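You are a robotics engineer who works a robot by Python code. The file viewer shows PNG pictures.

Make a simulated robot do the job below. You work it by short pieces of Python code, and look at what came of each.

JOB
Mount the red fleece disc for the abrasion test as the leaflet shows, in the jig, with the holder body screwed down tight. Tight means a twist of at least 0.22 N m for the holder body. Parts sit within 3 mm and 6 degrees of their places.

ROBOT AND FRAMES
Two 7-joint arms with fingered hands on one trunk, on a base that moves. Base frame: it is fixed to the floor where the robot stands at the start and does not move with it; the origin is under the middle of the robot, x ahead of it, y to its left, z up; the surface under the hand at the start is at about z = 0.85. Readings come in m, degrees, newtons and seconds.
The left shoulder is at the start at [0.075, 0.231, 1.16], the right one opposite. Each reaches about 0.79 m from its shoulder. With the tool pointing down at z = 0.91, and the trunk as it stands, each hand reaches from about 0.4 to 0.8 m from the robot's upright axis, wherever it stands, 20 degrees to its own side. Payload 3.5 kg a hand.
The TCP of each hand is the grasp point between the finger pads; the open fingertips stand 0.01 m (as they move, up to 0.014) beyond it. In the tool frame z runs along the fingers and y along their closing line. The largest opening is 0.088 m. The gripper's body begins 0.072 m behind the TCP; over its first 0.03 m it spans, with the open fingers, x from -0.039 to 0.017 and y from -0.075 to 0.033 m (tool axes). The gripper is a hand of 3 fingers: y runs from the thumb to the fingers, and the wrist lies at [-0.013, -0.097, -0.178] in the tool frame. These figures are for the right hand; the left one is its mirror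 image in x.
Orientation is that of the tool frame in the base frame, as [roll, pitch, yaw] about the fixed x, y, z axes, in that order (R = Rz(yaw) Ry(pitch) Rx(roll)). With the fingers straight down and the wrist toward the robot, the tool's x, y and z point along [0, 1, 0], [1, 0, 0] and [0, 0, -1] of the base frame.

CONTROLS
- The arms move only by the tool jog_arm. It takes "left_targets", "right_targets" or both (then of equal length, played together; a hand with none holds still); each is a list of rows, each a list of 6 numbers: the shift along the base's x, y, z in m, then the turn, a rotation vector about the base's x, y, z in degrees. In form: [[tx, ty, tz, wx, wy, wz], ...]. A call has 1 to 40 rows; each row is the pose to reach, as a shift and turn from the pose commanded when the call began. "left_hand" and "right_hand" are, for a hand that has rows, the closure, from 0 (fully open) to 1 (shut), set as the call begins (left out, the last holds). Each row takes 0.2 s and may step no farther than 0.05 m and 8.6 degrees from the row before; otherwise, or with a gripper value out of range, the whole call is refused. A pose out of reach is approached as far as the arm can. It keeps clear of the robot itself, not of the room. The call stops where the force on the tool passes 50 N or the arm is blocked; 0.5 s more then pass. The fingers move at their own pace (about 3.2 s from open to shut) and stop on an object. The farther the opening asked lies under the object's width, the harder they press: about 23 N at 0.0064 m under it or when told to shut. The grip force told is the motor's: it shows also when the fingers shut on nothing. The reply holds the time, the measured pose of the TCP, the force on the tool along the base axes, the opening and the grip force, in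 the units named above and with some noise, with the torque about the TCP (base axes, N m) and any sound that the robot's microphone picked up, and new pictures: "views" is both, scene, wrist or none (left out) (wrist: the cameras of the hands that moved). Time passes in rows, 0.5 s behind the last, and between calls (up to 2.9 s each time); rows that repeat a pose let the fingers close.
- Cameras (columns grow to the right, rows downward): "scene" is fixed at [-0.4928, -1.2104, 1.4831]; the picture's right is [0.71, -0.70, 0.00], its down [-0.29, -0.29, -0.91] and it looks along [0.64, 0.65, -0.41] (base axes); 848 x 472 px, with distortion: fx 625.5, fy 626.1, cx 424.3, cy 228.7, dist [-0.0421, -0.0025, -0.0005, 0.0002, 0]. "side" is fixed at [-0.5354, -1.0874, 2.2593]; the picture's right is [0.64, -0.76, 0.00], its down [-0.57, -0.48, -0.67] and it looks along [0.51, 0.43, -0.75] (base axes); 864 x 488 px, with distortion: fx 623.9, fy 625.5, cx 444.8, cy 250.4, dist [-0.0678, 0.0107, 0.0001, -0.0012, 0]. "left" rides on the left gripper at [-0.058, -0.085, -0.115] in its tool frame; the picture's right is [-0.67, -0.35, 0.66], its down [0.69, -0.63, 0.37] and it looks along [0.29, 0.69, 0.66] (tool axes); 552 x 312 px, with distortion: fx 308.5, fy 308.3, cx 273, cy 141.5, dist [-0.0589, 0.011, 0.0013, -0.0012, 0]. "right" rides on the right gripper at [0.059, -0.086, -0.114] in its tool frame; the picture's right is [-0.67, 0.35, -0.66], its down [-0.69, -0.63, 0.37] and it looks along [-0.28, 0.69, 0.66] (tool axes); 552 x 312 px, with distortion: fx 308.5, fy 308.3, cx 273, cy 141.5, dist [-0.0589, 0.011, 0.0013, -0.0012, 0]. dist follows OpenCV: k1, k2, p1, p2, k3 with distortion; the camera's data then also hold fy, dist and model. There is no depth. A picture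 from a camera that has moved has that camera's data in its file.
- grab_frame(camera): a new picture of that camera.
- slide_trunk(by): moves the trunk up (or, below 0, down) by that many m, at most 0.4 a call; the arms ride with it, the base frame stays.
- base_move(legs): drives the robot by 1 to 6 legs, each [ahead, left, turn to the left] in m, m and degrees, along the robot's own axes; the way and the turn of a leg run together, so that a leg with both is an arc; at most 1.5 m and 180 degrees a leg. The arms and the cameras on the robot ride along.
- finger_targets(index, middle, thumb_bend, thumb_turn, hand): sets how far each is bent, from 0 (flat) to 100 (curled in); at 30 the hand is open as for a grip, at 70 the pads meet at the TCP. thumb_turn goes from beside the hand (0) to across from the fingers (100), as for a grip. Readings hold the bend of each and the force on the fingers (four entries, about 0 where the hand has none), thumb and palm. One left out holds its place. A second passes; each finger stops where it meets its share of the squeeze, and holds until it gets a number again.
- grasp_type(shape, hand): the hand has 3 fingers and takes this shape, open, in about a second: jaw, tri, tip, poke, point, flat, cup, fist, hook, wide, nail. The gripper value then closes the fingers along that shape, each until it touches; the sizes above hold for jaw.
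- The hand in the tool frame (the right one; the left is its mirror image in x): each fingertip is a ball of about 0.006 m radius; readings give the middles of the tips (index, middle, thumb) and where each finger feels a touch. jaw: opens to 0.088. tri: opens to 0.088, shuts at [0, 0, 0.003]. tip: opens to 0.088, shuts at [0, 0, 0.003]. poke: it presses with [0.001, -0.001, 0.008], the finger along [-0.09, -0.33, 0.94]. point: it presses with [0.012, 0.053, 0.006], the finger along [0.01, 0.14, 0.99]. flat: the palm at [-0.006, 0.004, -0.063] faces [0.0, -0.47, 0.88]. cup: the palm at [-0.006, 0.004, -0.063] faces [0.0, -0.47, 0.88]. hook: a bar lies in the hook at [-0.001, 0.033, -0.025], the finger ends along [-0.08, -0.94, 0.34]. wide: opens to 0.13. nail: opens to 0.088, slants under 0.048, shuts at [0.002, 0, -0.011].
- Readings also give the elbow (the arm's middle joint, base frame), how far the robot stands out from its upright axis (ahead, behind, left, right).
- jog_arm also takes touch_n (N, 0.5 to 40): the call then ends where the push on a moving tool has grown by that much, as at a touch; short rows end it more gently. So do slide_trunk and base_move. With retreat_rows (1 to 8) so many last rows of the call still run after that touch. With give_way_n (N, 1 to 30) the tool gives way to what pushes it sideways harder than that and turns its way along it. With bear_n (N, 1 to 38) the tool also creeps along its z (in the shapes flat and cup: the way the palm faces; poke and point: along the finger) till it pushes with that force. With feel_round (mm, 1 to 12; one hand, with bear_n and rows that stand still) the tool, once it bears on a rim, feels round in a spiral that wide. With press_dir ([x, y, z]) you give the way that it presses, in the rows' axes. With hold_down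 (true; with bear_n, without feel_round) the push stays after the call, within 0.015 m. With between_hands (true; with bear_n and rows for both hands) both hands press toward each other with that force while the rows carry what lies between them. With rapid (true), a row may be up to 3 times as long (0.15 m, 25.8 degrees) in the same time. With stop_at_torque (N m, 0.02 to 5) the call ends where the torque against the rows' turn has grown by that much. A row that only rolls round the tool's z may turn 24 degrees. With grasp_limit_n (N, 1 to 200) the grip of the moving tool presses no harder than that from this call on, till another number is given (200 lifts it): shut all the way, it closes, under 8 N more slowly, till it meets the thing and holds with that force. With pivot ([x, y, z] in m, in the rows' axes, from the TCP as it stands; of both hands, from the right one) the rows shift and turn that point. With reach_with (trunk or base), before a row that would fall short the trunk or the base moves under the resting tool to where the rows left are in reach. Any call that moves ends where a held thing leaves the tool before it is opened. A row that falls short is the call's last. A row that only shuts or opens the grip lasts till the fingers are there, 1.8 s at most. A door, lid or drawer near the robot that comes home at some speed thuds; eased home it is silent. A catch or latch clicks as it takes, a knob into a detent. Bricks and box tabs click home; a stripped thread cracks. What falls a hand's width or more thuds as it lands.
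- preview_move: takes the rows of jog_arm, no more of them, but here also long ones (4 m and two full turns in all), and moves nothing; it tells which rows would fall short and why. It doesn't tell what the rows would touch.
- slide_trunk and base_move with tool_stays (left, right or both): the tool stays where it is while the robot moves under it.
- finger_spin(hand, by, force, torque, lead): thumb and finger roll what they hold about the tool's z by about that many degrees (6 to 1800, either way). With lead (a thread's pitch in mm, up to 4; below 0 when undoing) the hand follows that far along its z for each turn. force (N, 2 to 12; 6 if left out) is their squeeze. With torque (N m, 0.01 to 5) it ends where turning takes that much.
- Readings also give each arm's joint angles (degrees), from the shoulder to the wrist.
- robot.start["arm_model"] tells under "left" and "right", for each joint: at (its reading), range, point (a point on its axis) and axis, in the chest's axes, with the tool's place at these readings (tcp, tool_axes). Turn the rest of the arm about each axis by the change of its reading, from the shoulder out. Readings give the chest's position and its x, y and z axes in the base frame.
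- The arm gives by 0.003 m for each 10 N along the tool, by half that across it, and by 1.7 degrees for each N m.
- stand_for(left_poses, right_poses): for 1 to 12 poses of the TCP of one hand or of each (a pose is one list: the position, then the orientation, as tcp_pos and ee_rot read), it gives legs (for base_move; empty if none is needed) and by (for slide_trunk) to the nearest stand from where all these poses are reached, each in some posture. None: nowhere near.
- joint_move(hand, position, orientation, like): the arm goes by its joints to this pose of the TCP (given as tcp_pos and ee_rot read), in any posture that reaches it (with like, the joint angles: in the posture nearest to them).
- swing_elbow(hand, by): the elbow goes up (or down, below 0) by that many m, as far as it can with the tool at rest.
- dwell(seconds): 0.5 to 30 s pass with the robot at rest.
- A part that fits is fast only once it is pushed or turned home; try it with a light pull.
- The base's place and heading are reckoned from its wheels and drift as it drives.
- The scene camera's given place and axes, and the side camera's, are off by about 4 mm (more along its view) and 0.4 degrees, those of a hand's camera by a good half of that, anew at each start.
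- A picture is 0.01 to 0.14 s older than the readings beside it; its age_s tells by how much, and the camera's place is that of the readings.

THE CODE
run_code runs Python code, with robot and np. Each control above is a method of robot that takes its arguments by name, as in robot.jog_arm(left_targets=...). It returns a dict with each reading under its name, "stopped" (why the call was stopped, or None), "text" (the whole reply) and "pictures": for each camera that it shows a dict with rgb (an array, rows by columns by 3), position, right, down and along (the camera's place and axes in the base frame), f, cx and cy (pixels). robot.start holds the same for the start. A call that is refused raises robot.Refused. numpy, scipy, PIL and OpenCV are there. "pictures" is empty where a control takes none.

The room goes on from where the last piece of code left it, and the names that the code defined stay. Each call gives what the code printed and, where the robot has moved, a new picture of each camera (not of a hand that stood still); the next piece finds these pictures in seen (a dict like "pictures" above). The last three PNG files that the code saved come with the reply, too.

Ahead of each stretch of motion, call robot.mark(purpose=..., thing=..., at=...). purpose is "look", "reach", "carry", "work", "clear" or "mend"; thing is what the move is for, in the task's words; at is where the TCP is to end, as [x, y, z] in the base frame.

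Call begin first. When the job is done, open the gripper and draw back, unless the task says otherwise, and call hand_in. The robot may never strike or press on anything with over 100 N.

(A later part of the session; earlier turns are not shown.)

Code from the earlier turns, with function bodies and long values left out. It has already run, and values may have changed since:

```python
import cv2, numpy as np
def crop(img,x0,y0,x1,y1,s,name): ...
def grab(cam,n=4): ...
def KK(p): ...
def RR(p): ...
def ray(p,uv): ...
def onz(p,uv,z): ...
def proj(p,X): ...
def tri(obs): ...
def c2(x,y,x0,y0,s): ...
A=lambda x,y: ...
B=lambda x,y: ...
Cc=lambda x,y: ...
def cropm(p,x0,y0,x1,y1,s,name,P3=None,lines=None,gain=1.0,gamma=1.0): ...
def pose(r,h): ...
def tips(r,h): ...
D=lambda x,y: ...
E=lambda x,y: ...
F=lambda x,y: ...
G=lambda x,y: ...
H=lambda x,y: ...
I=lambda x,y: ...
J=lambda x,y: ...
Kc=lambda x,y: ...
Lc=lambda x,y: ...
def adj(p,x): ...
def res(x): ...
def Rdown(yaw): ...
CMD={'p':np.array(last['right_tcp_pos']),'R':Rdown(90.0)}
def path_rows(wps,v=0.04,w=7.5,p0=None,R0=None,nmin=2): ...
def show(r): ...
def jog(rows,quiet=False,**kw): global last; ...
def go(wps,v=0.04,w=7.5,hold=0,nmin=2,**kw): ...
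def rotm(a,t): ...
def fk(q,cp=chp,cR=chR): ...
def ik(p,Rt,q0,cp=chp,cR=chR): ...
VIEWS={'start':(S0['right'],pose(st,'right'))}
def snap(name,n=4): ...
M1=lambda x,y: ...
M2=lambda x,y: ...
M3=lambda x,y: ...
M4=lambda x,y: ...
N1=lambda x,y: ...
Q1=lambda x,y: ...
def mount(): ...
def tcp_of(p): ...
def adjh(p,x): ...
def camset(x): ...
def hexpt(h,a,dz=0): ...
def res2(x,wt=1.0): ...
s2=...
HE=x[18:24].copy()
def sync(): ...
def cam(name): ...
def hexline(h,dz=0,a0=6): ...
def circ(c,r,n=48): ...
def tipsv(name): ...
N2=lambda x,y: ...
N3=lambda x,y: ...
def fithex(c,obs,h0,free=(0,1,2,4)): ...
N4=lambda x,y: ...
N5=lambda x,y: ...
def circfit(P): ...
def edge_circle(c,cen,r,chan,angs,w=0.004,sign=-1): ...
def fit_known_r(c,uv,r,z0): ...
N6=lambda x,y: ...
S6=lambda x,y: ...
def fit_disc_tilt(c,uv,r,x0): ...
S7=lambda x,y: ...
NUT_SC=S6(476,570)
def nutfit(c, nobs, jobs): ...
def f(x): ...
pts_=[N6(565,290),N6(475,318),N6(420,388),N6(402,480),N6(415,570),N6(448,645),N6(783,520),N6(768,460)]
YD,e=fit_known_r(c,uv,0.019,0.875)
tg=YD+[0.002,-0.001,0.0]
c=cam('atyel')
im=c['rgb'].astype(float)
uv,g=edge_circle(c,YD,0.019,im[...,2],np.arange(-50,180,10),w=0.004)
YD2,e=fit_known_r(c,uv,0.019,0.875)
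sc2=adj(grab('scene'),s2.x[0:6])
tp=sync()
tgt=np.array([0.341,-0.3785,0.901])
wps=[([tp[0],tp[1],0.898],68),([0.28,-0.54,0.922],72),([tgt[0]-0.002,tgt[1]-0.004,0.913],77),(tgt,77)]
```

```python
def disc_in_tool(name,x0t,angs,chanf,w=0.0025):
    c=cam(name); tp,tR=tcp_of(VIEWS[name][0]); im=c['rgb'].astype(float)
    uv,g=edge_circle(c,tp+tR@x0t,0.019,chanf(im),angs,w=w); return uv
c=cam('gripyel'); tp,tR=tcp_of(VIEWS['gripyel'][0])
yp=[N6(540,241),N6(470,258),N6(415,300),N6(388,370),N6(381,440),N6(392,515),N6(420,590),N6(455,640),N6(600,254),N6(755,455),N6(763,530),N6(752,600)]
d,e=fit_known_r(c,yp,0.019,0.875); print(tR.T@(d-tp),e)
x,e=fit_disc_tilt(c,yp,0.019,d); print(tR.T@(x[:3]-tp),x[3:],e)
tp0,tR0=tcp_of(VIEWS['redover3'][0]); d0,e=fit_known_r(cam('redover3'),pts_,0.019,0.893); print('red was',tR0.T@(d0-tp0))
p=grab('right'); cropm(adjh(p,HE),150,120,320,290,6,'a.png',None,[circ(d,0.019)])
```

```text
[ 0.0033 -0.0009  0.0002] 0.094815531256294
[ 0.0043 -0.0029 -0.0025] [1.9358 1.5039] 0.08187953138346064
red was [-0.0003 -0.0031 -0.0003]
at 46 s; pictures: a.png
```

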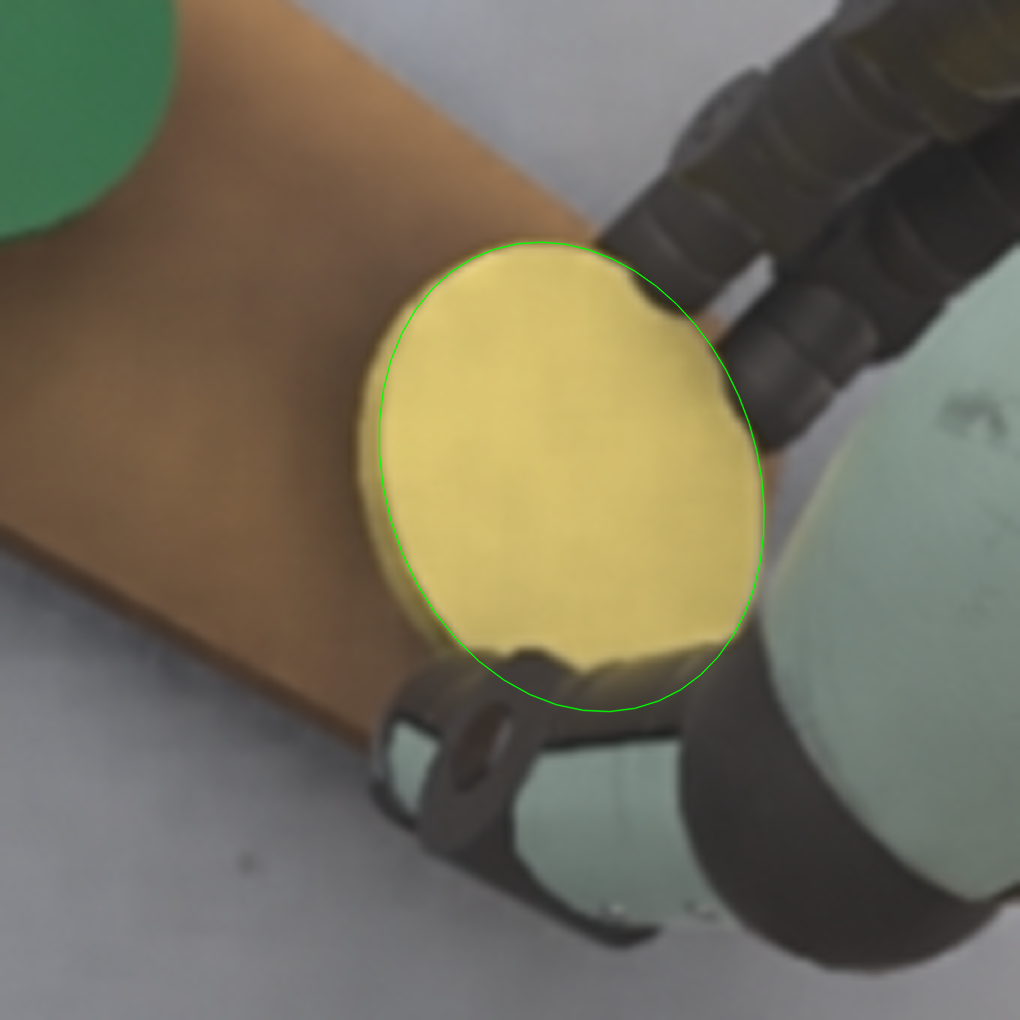

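```python
tp=sync()
tgt=np.array([0.3383,-0.382,0.900])
wps=[([tp[0],tp[1],0.898],68),([0.28,-0.54,0.925],72),([tgt[0]-0.002,tgt[1]-0.004,0.914],77),(tgt,77)]
t=robot.preview_move(right_targets=path_rows(wps,v=0.028).tolist())['text']
if 'every row' in t:
    robot.mark(purpose='carry',thing='yellow foam disc',at=[tgt[0],tgt[1],0.893])
    go(wps,v=0.028,hold=1)
    snap('yelover'); sync()
    c=cam('yelover')
    cropm(c,150,120,320,290,6,'a.png',tipsv('yelover'),gain=1.15,gamma=0.85)
    sc2=adj(grab('scene'),s2.x[0:6])
    cropm(sc2,405,240,450,280,22,'b.png')
else: print(t)
```

```text
at [ 0.2155 -0.7049  0.875 ] [179.9203  -0.0901  68.0271]
stopped: None
   time: 49.8
   right_tcp_pos: [0.3387, -0.3817, 0.9]
   right_ee_rot: [179.9, 0.4, 76.7]
   right_wrist_force: [0.1, -0.4, 0.0]
   right_wrist_torque: [0.01, 0.0, 0.02]
   right_width: 0.0313
   right_finger_force: 2.9
   right_shape: jaw
   right_bend: [55.0, 58.0, 55.0, 100.0]
   right_finger forces: [2.0, 0.6, 0.0, 0.0, 2.9, 0.0]
   right_fingertips: [[0.0052, 0.0225, 0.0034], [-0.0093, 0.0202, 0.0029], [-0.0005, -0.0228, 0.0015]]
   right_touch: [[0.0046, 0.0179, 0.0029], [-0.0072, 0.0149, 0.0026], [0.0003, -0.0191, 0.002]]
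   right_joint angles: [-14.8, 49.7, -4.1, 125.4, 44.2, -78.4, 63.9]
   right_elbow: [-0.0302, -0.4683, 1.0728]
   right joints allow a turn about the tool's z of: [100.0, -280.0]
   trunk travel left (down, up): [-0.343, 0.111]
   chest position: [-0.0176, -0.0022, 1.2681]
   cmd [ 0.3383 -0.382   0.9   ] [180.   0.  77.]
   at [ 0.3388 -0.38    0.8987] [179.9977   0.355   76.5963]
at 50 s; pictures: scene, right, side, a.png, b.png
```

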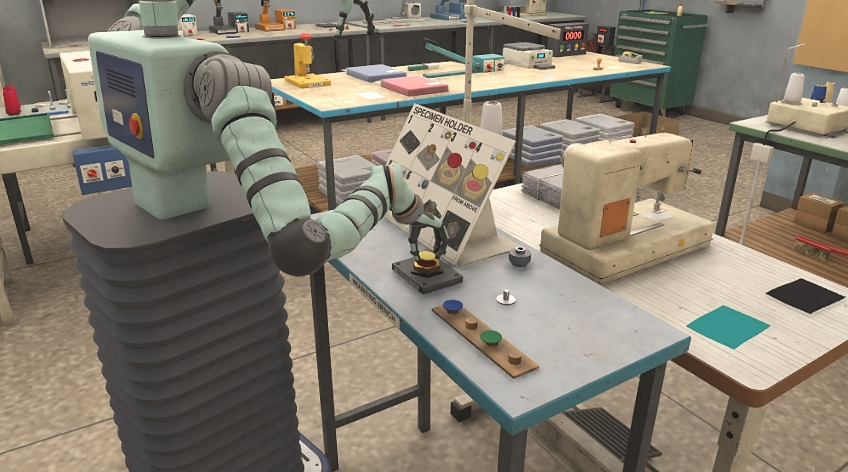

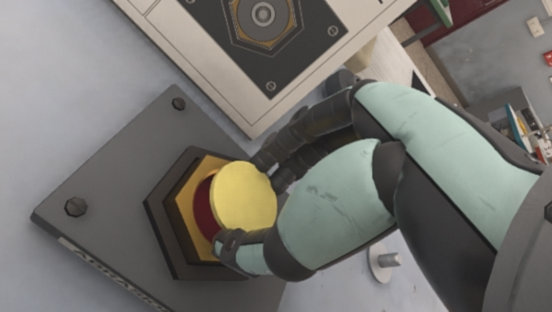

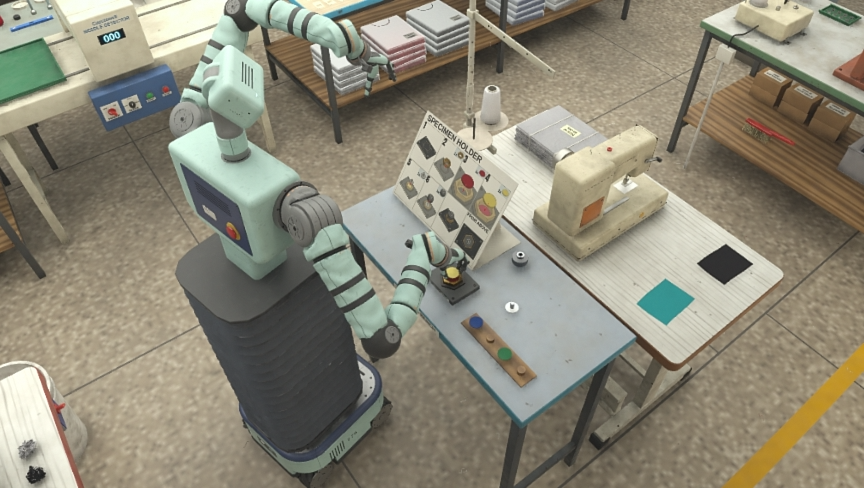

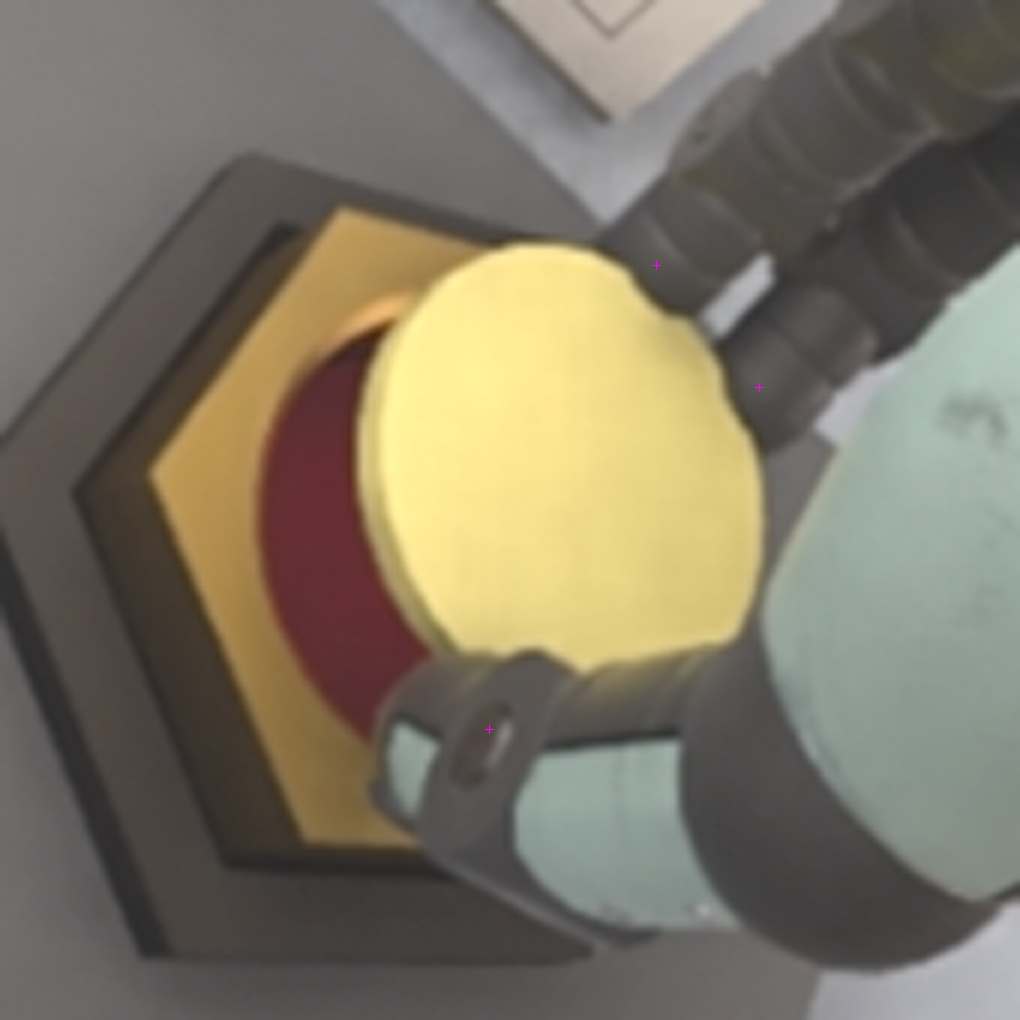

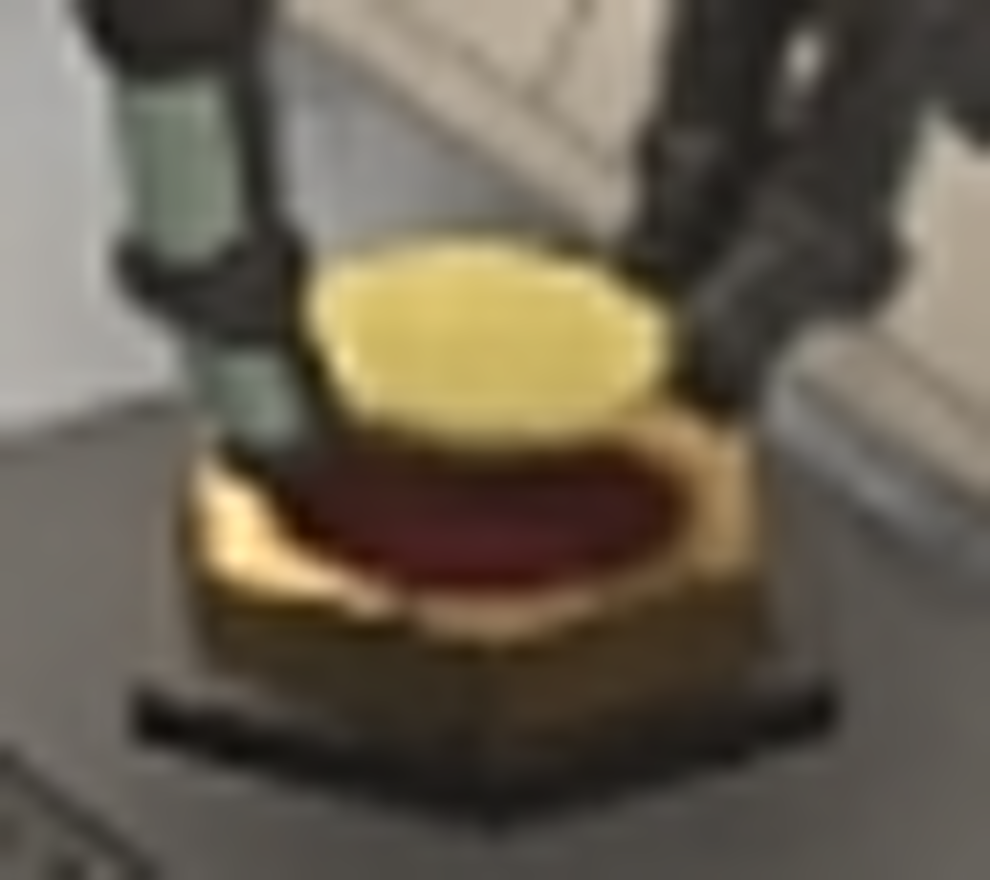

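```python
c=cam('yelover')
n,e=nutfit(c,[(N6(342,206),47),(N6(149,474),107),(N6(305,841),167)],[(N6(245,148),47),(N6(172,957),167),(N6(590,964),227)]); print(n,e)
d,e2=fit_known_r(c,yp,0.019,0.90); print('offset',d-n[:3])
x,e=fit_disc_tilt(c,yp,0.019,d); print('tilted',x[:3]-n[:3],x[3:])
n3=tri([(c,proj(c,n[:3])[0]),(sc2,NUT_SC)]); d3=tri([(c,proj(c,d)[0]),(sc2,S7(485,333))]); print(n3,d3,'offset',d3[0]-n3[0])
sd2=adj(grab('side',6),s2.x[6:12])
cropm(sd2,432,256,474,296,22,'c.png',None,[circ(d3[0],0.019),hexline(np.r_[n3[0],0.0302,0.3],0,47)],gain=1.2)
cropm(sc2,405,240,450,280,22,'b.png',None,[circ(d3[0],0.019),hexline(np.r_[n3[0],0.0302,0.3],0,47)])
```

```text
[ 0.3375 -0.3776  0.8828  0.5346] 0.20789707456181908
offset [0.001  0.0011 0.0159]
tilted [-0.0005  0.0024  0.0183] [1.2752 1.9538]
(array([ 0.3386, -0.3787,  0.8806]), array([0., 0.])) (array([ 0.3398, -0.3775,  0.8978]), array([0.0007, 0.0007])) offset [0.0013 0.0012 0.0172]
at 50 s; pictures: c.png, b.png
```

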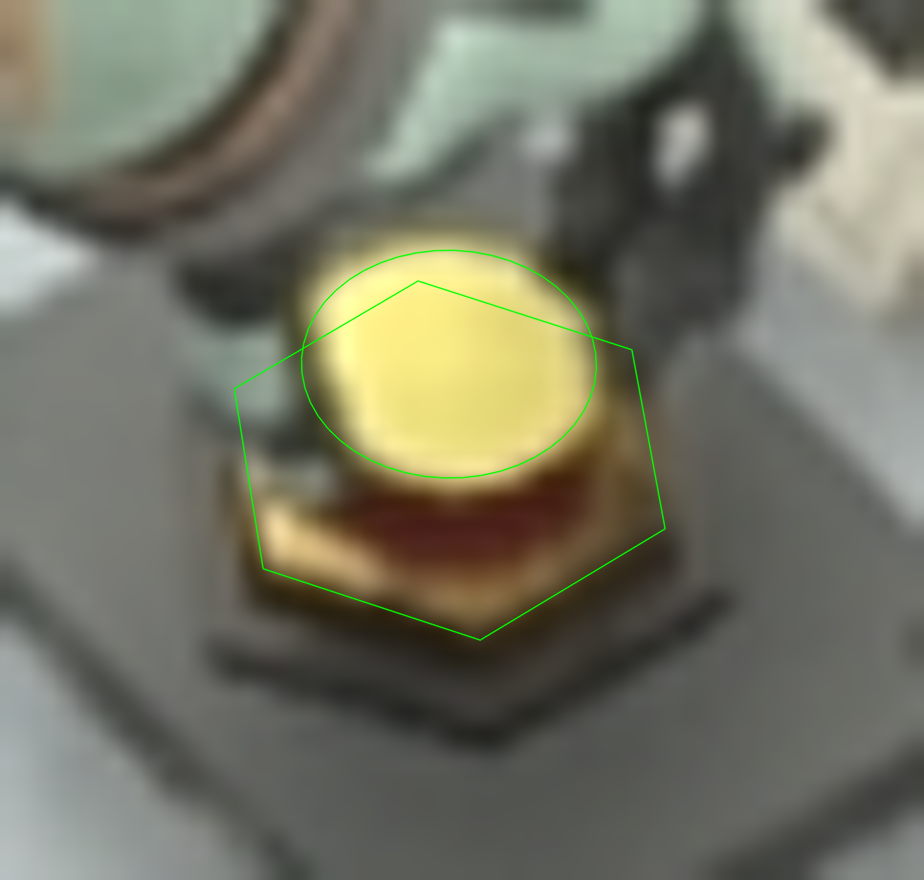

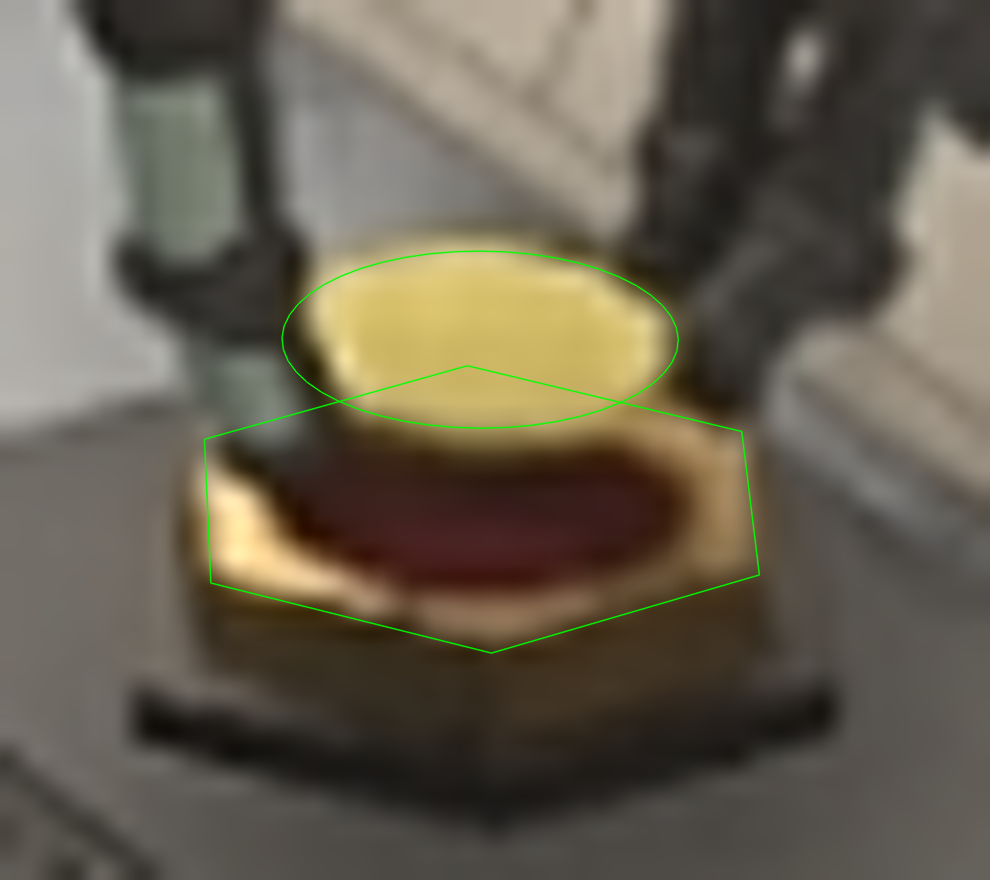

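```python
tp=sync(); dv=np.array([-0.0007,-0.001,-0.0072])
robot.mark(purpose='carry',thing='yellow foam disc',at=(tp+dv).tolist())
jog([np.r_[dv*k,0,0,0] for k in (0.35,0.8,1,1)])
snap('yelover2'); sync()
c=cam('yelover2')
cropm(c,150,120,320,290,6,'a.png',onz(c,yp,0.89),gain=1.15,gamma=0.85)
sc2=adj(grab('scene'),s2.x[0:6])
cropm(sc2,405,240,450,280,22,'b.png')
```

```text
at [ 0.3388 -0.38    0.8987] [179.9977   0.355   76.5963]
stopped: None
   time: 50.9
   right_tcp_pos: [0.3393, -0.3831, 0.8941]
   right_ee_rot: [179.9, 0.4, 76.7]
   right_wrist_force: [-0.4, 0.4, 0.1]
   right_wrist_torque: [0.01, 0.02, 0.02]
   right_width: 0.0313
   right_finger_force: 3.3
   right_shape: jaw
   right_bend: [55.0, 58.0, 55.0, 100.0]
   right_finger forces: [2.3, 0.7, 0.0, 0.1, 2.9, 0.0]
   right_fingertips: [[0.0052, 0.0225, 0.0034], [-0.0093, 0.0202, 0.0029], [-0.0005, -0.0228, 0.0015]]
   right_touch: [[0.0045, 0.018, 0.0031], [-0.0067, 0.0154, 0.0028], [0.0007, -0.0188, 0.0023]]
   right_joint angles: [-15.0, 49.3, -4.6, 124.2, 43.1, -76.7, 63.0]
   right_elbow: [-0.0305, -0.4676, 1.0716]
   right joints allow a turn about the tool's z of: [100.0, -280.0]
   trunk travel left (down, up): [-0.343, 0.111]
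   chest position: [-0.0176, -0.002, 1.2681]
   cmd [ 0.3381 -0.381   0.8915] [179.9977   0.355   76.5963]
   at [ 0.3389 -0.383   0.8916] [-179.8953    0.4012   76.7234]
at 51 s; pictures: scene, right, side, a.png, b.png
```

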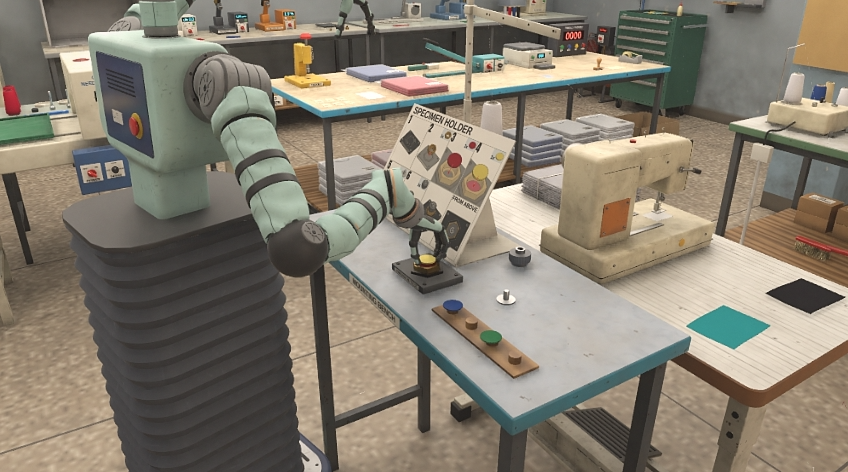

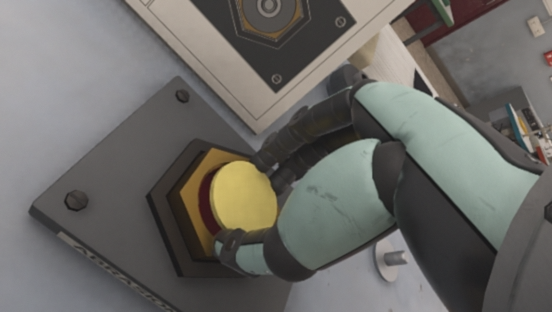

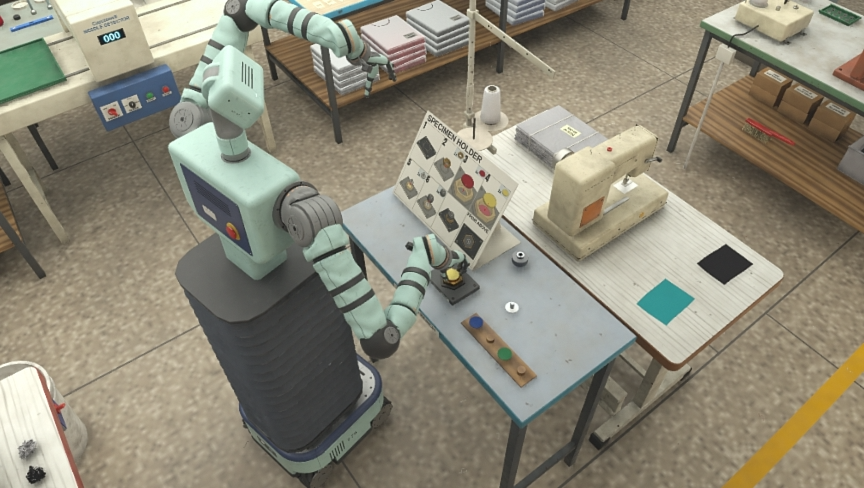

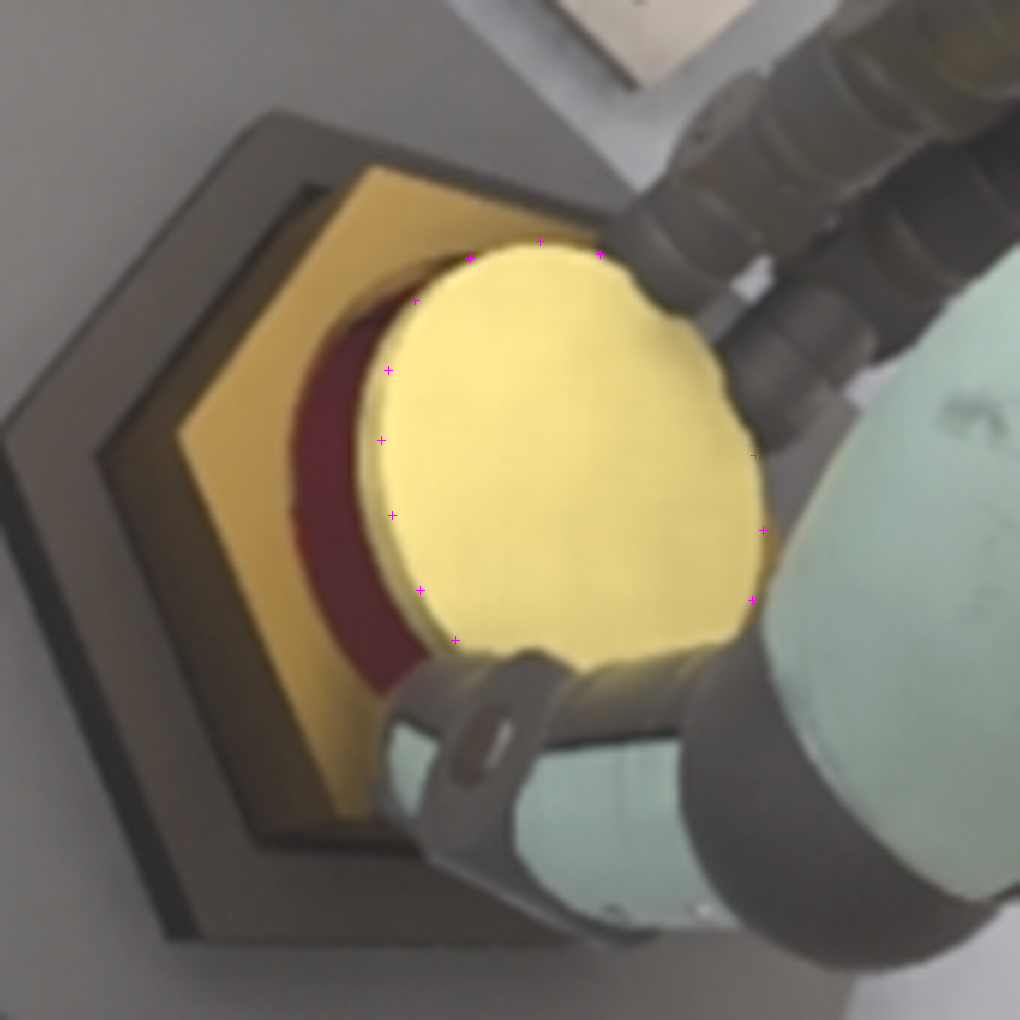

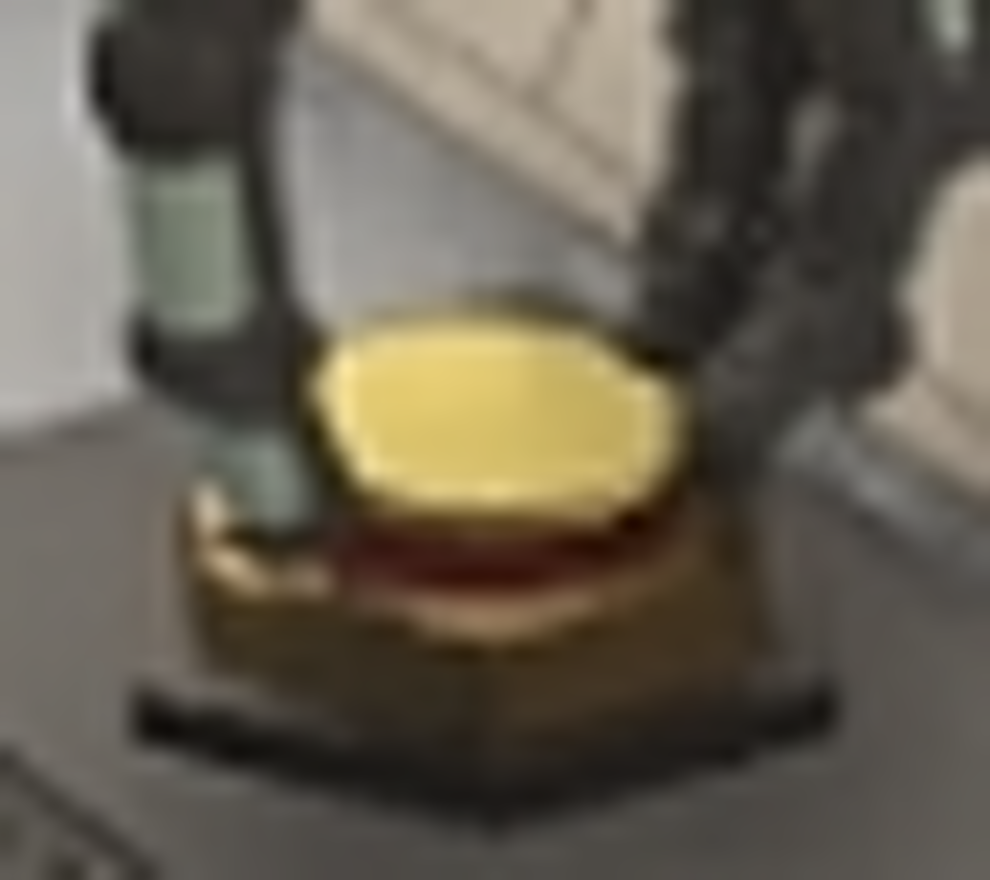

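```python
n,e=nutfit(c,[(N6(374,164),47),(N6(177,434),107),(N6(339,817),167)],[(N6(273,106),47),(N6(3,434),107),(N6(201,940),167)]); print(n,e)
d,e2=fit_known_r(c,yp,0.019,0.89); print('offset',d-n[:3])
n3=tri([(c,proj(c,n[:3])[0]),(sc2,NUT_SC)]); d3=tri([(c,proj(c,d)[0]),(sc2,S7(493,405))]); print(n3,d3,'offset',d3[0]-n3[0])
```

```text
[ 0.3382 -0.3792  0.8829  0.5207] 0.2901223310270987
offset [ 0.0005 -0.0003  0.0088]
(array([ 0.3383, -0.3796,  0.8815]), array([0.0006, 0.0006])) (array([ 0.3391, -0.3798,  0.8915]), array([0.0003, 0.0003])) offset [ 0.0008 -0.0002  0.01  ]
at 51 s; pictures: none, as the robot has not moved
```

```python
robot.mark(purpose='clear',thing='yellow foam disc',at=[0.339,-0.383,0.892])
jog([[0,0,0,0,0,0]]*3,right_hand=0.42)
snap('yelin'); sync()
c=cam('yelin')
n,e=nutfit(c,[(N6(374,164),47),(N6(177,434),107),(N6(339,817),167)],[(N6(273,106),47),(N6(3,434),107),(N6(201,940),167)])
cropm(c,150,120,320,290,6,'a.png',None,[circ(n[:3]-[0,0,0.009],0.019),circ(n[:3],0.0212)],gain=1.15)
cropm(adj(grab('scene'),s2.x[0:6]),405,240,450,280,22,'b.png')
cropm(adj(grab('side',6),s2.x[6:12]),432,256,474,296,22,'c.png')
```

```text
stopped: None
   time: 52.7
   right_tcp_pos: [0.3394, -0.3833, 0.8942]
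   right_ee_rot: [179.9, 0.4, 76.7]
   right_wrist_force: [-0.2, -0.3, -0.3]
   right_mean force: [-0.2, 0.0, 0.03]
   right_wrist_torque: [0.03, -0.02, 0.01]
   right_width: 0.0512
   right_finger_force: 0.1
   right_shape: jaw
   right_bend: [47.0, 47.0, 47.0, 100.0]
   right_finger forces: [0.0, 0.0, 0.0, 0.0, 0.0, 0.1]
   right_fingertips: [[0.0044, 0.0312, 0.0041], [-0.0092, 0.03, 0.003], [0.0002, -0.0317, 0.0033]]
   right_joint angles: [-15.0, 49.3, -4.5, 124.2, 43.1, -76.7, 63.0]
   right_elbow: [-0.0291, -0.467, 1.0728]
   right joints allow a turn about the tool's z of: [100.0, -280.0]
   trunk travel left (down, up): [-0.343, 0.111]
   chest position: [-0.0176, -0.0021, 1.2681]
   cmd [ 0.3389 -0.383   0.8916] [-179.8953    0.4012   76.7234]
   at [ 0.339  -0.3832  0.8917] [-179.9014    0.409    76.7183]
at 53 s; pictures: scene, right, side, a.png, b.png, c.png
```

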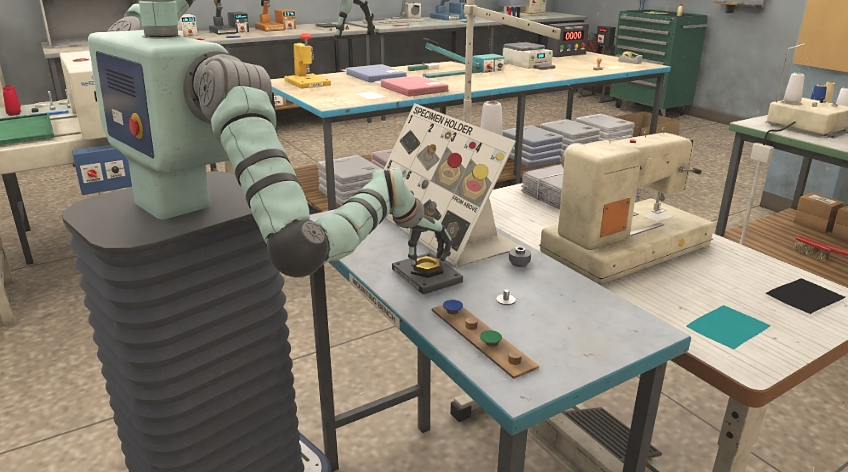

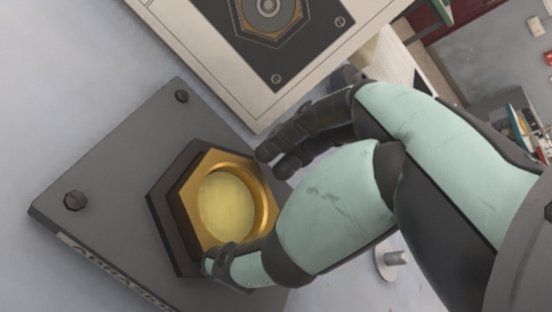

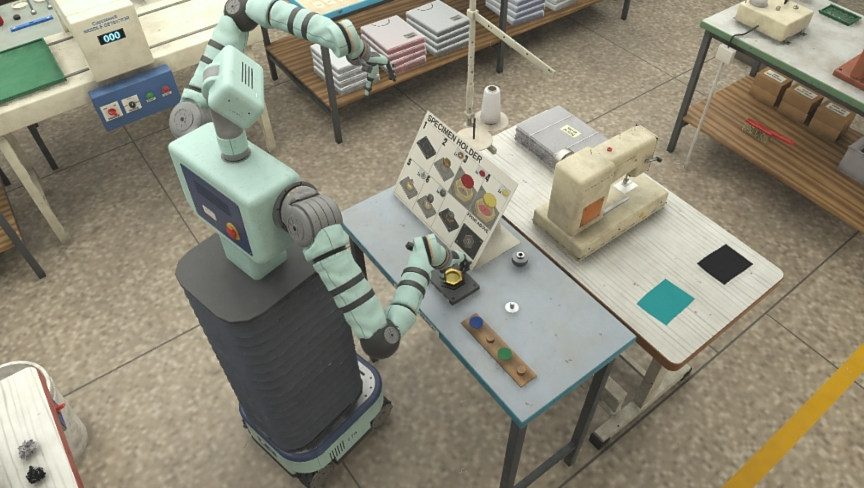

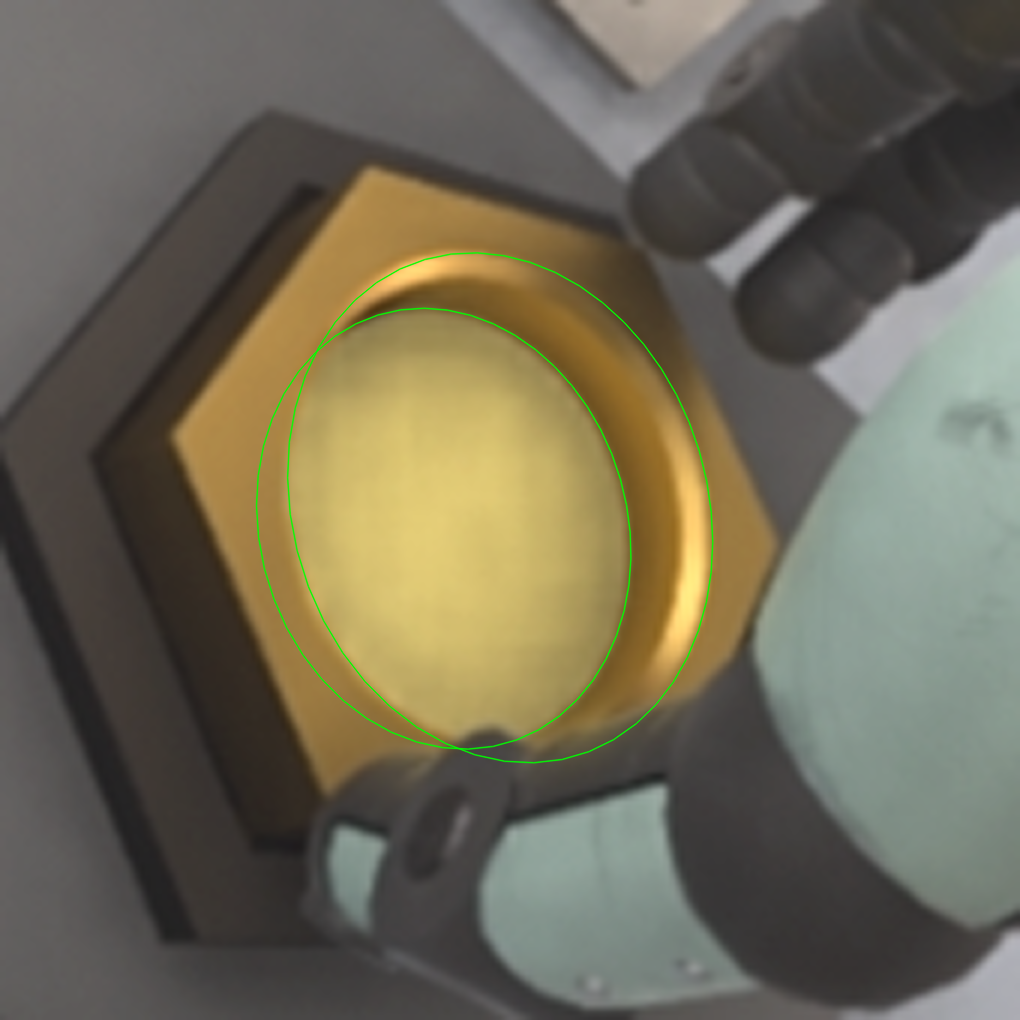

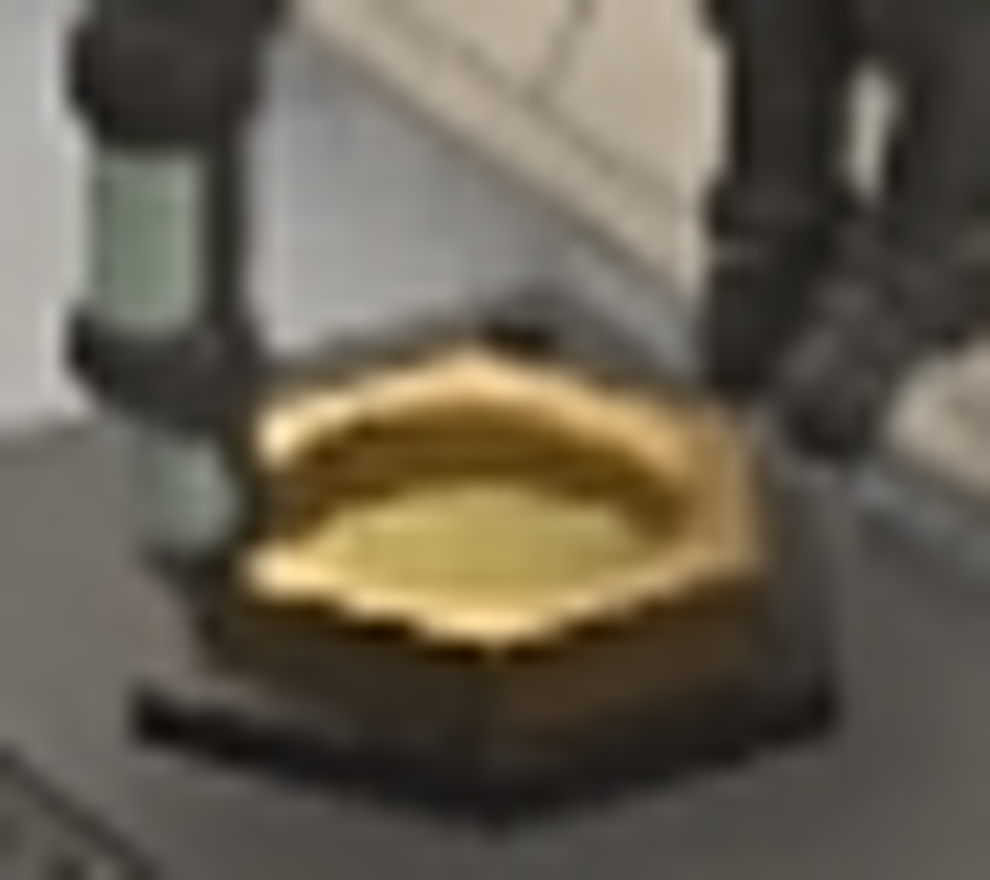

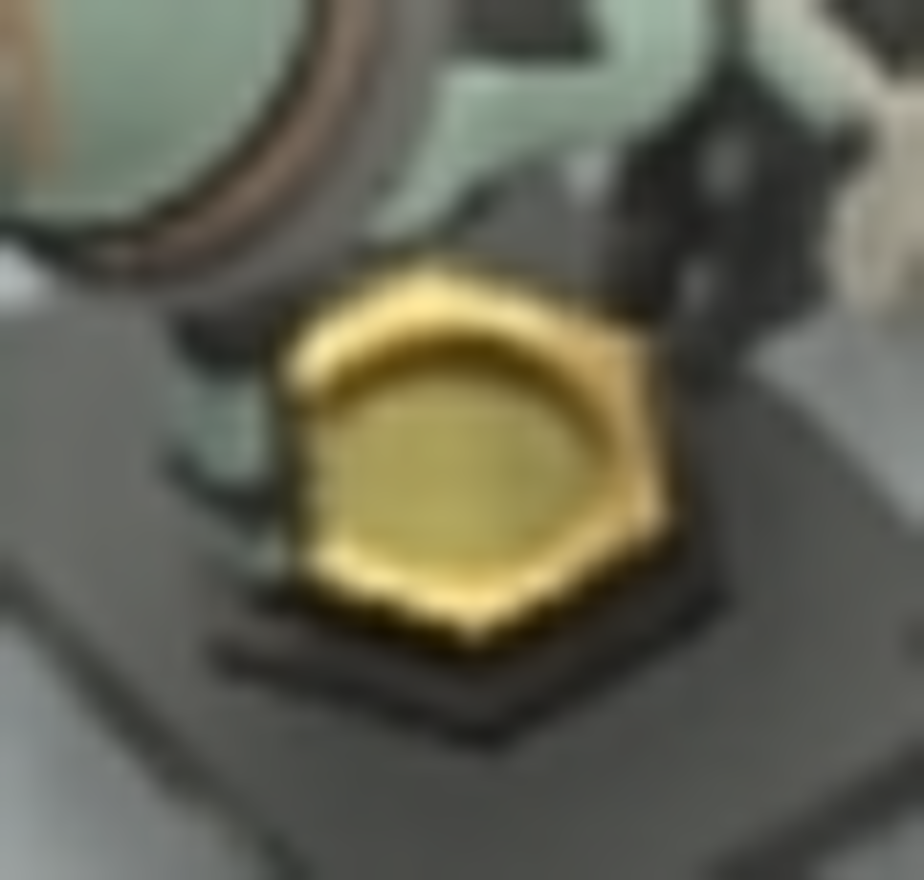

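```python
tp=sync()
wps=[([0.341,-0.39,0.91],77),([0.36,-0.48,0.918],76),([0.378,-0.559,0.897],75)]
t=robot.preview_move(right_targets=path_rows(wps+[([0.378,-0.559,0.87],75)]).tolist())['text']; print(t)
if 'every row' in t:
    robot.mark(purpose='reach',thing='steel insert',at=[0.378,-0.559,0.872])
    go(wps,v=0.035,right_hand=0.6,hold=1)
    snap('overpin'); sync()
    c=cam('overpin')
    cropm(c,150,120,320,290,6,'a.png',tipsv('overpin'))
    sc2=adj(grab('scene',6),s2.x[0:6])
    cropm(sc2,475,255,540,315,16,'b.png',tipsv('overpin'))
```

```text
at [ 0.339  -0.3832  0.8917] [-179.9014    0.409    76.7183]
every row is in reach
right fingertips at the last pose, as now bent (base frame): [[0.409, -0.562, 0.867], [0.405, -0.576, 0.868], [0.347, -0.551, 0.868]]
stopped: None
   time: 54.7
   right_tcp_pos: [0.3792, -0.5577, 0.8981]
   right_ee_rot: [179.6, -0.4, 75.3]
   right_wrist_force: [0.0, -0.5, -0.5]
   right_wrist_torque: [0.01, 0.01, 0.0]
   right_width: 0.0352
   right_finger_force: 0.0
   right_shape: jaw
   right_bend: [54.0, 54.0, 53.0, 100.0]
   right_finger forces: [0.0, 0.0, 0.1, 0.0, 0.0, 0.0]
   right_fingertips: [[0.0046, 0.0233, 0.003], [-0.0092, 0.0223, 0.0034], [0.0001, -0.0244, 0.0023]]
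   right_joint angles: [-11.3, 62.6, 3.6, 93.3, 66.6, -53.3, 31.7]
   right_elbow: [-0.0024, -0.5073, 1.1286]
   right joints allow a turn about the tool's z of: [150.0, -110.0]
   trunk travel left (down, up): [-0.343, 0.111]
   chest position: [-0.018, -0.0025, 1.2678]
   cmd [ 0.378 -0.559  0.897] [180.   0.  75.]
   at [ 0.3782 -0.5581  0.8976] [179.7552  -0.2682  75.2177]
at 55 s; pictures: scene, right, side, a.png, b.png
```

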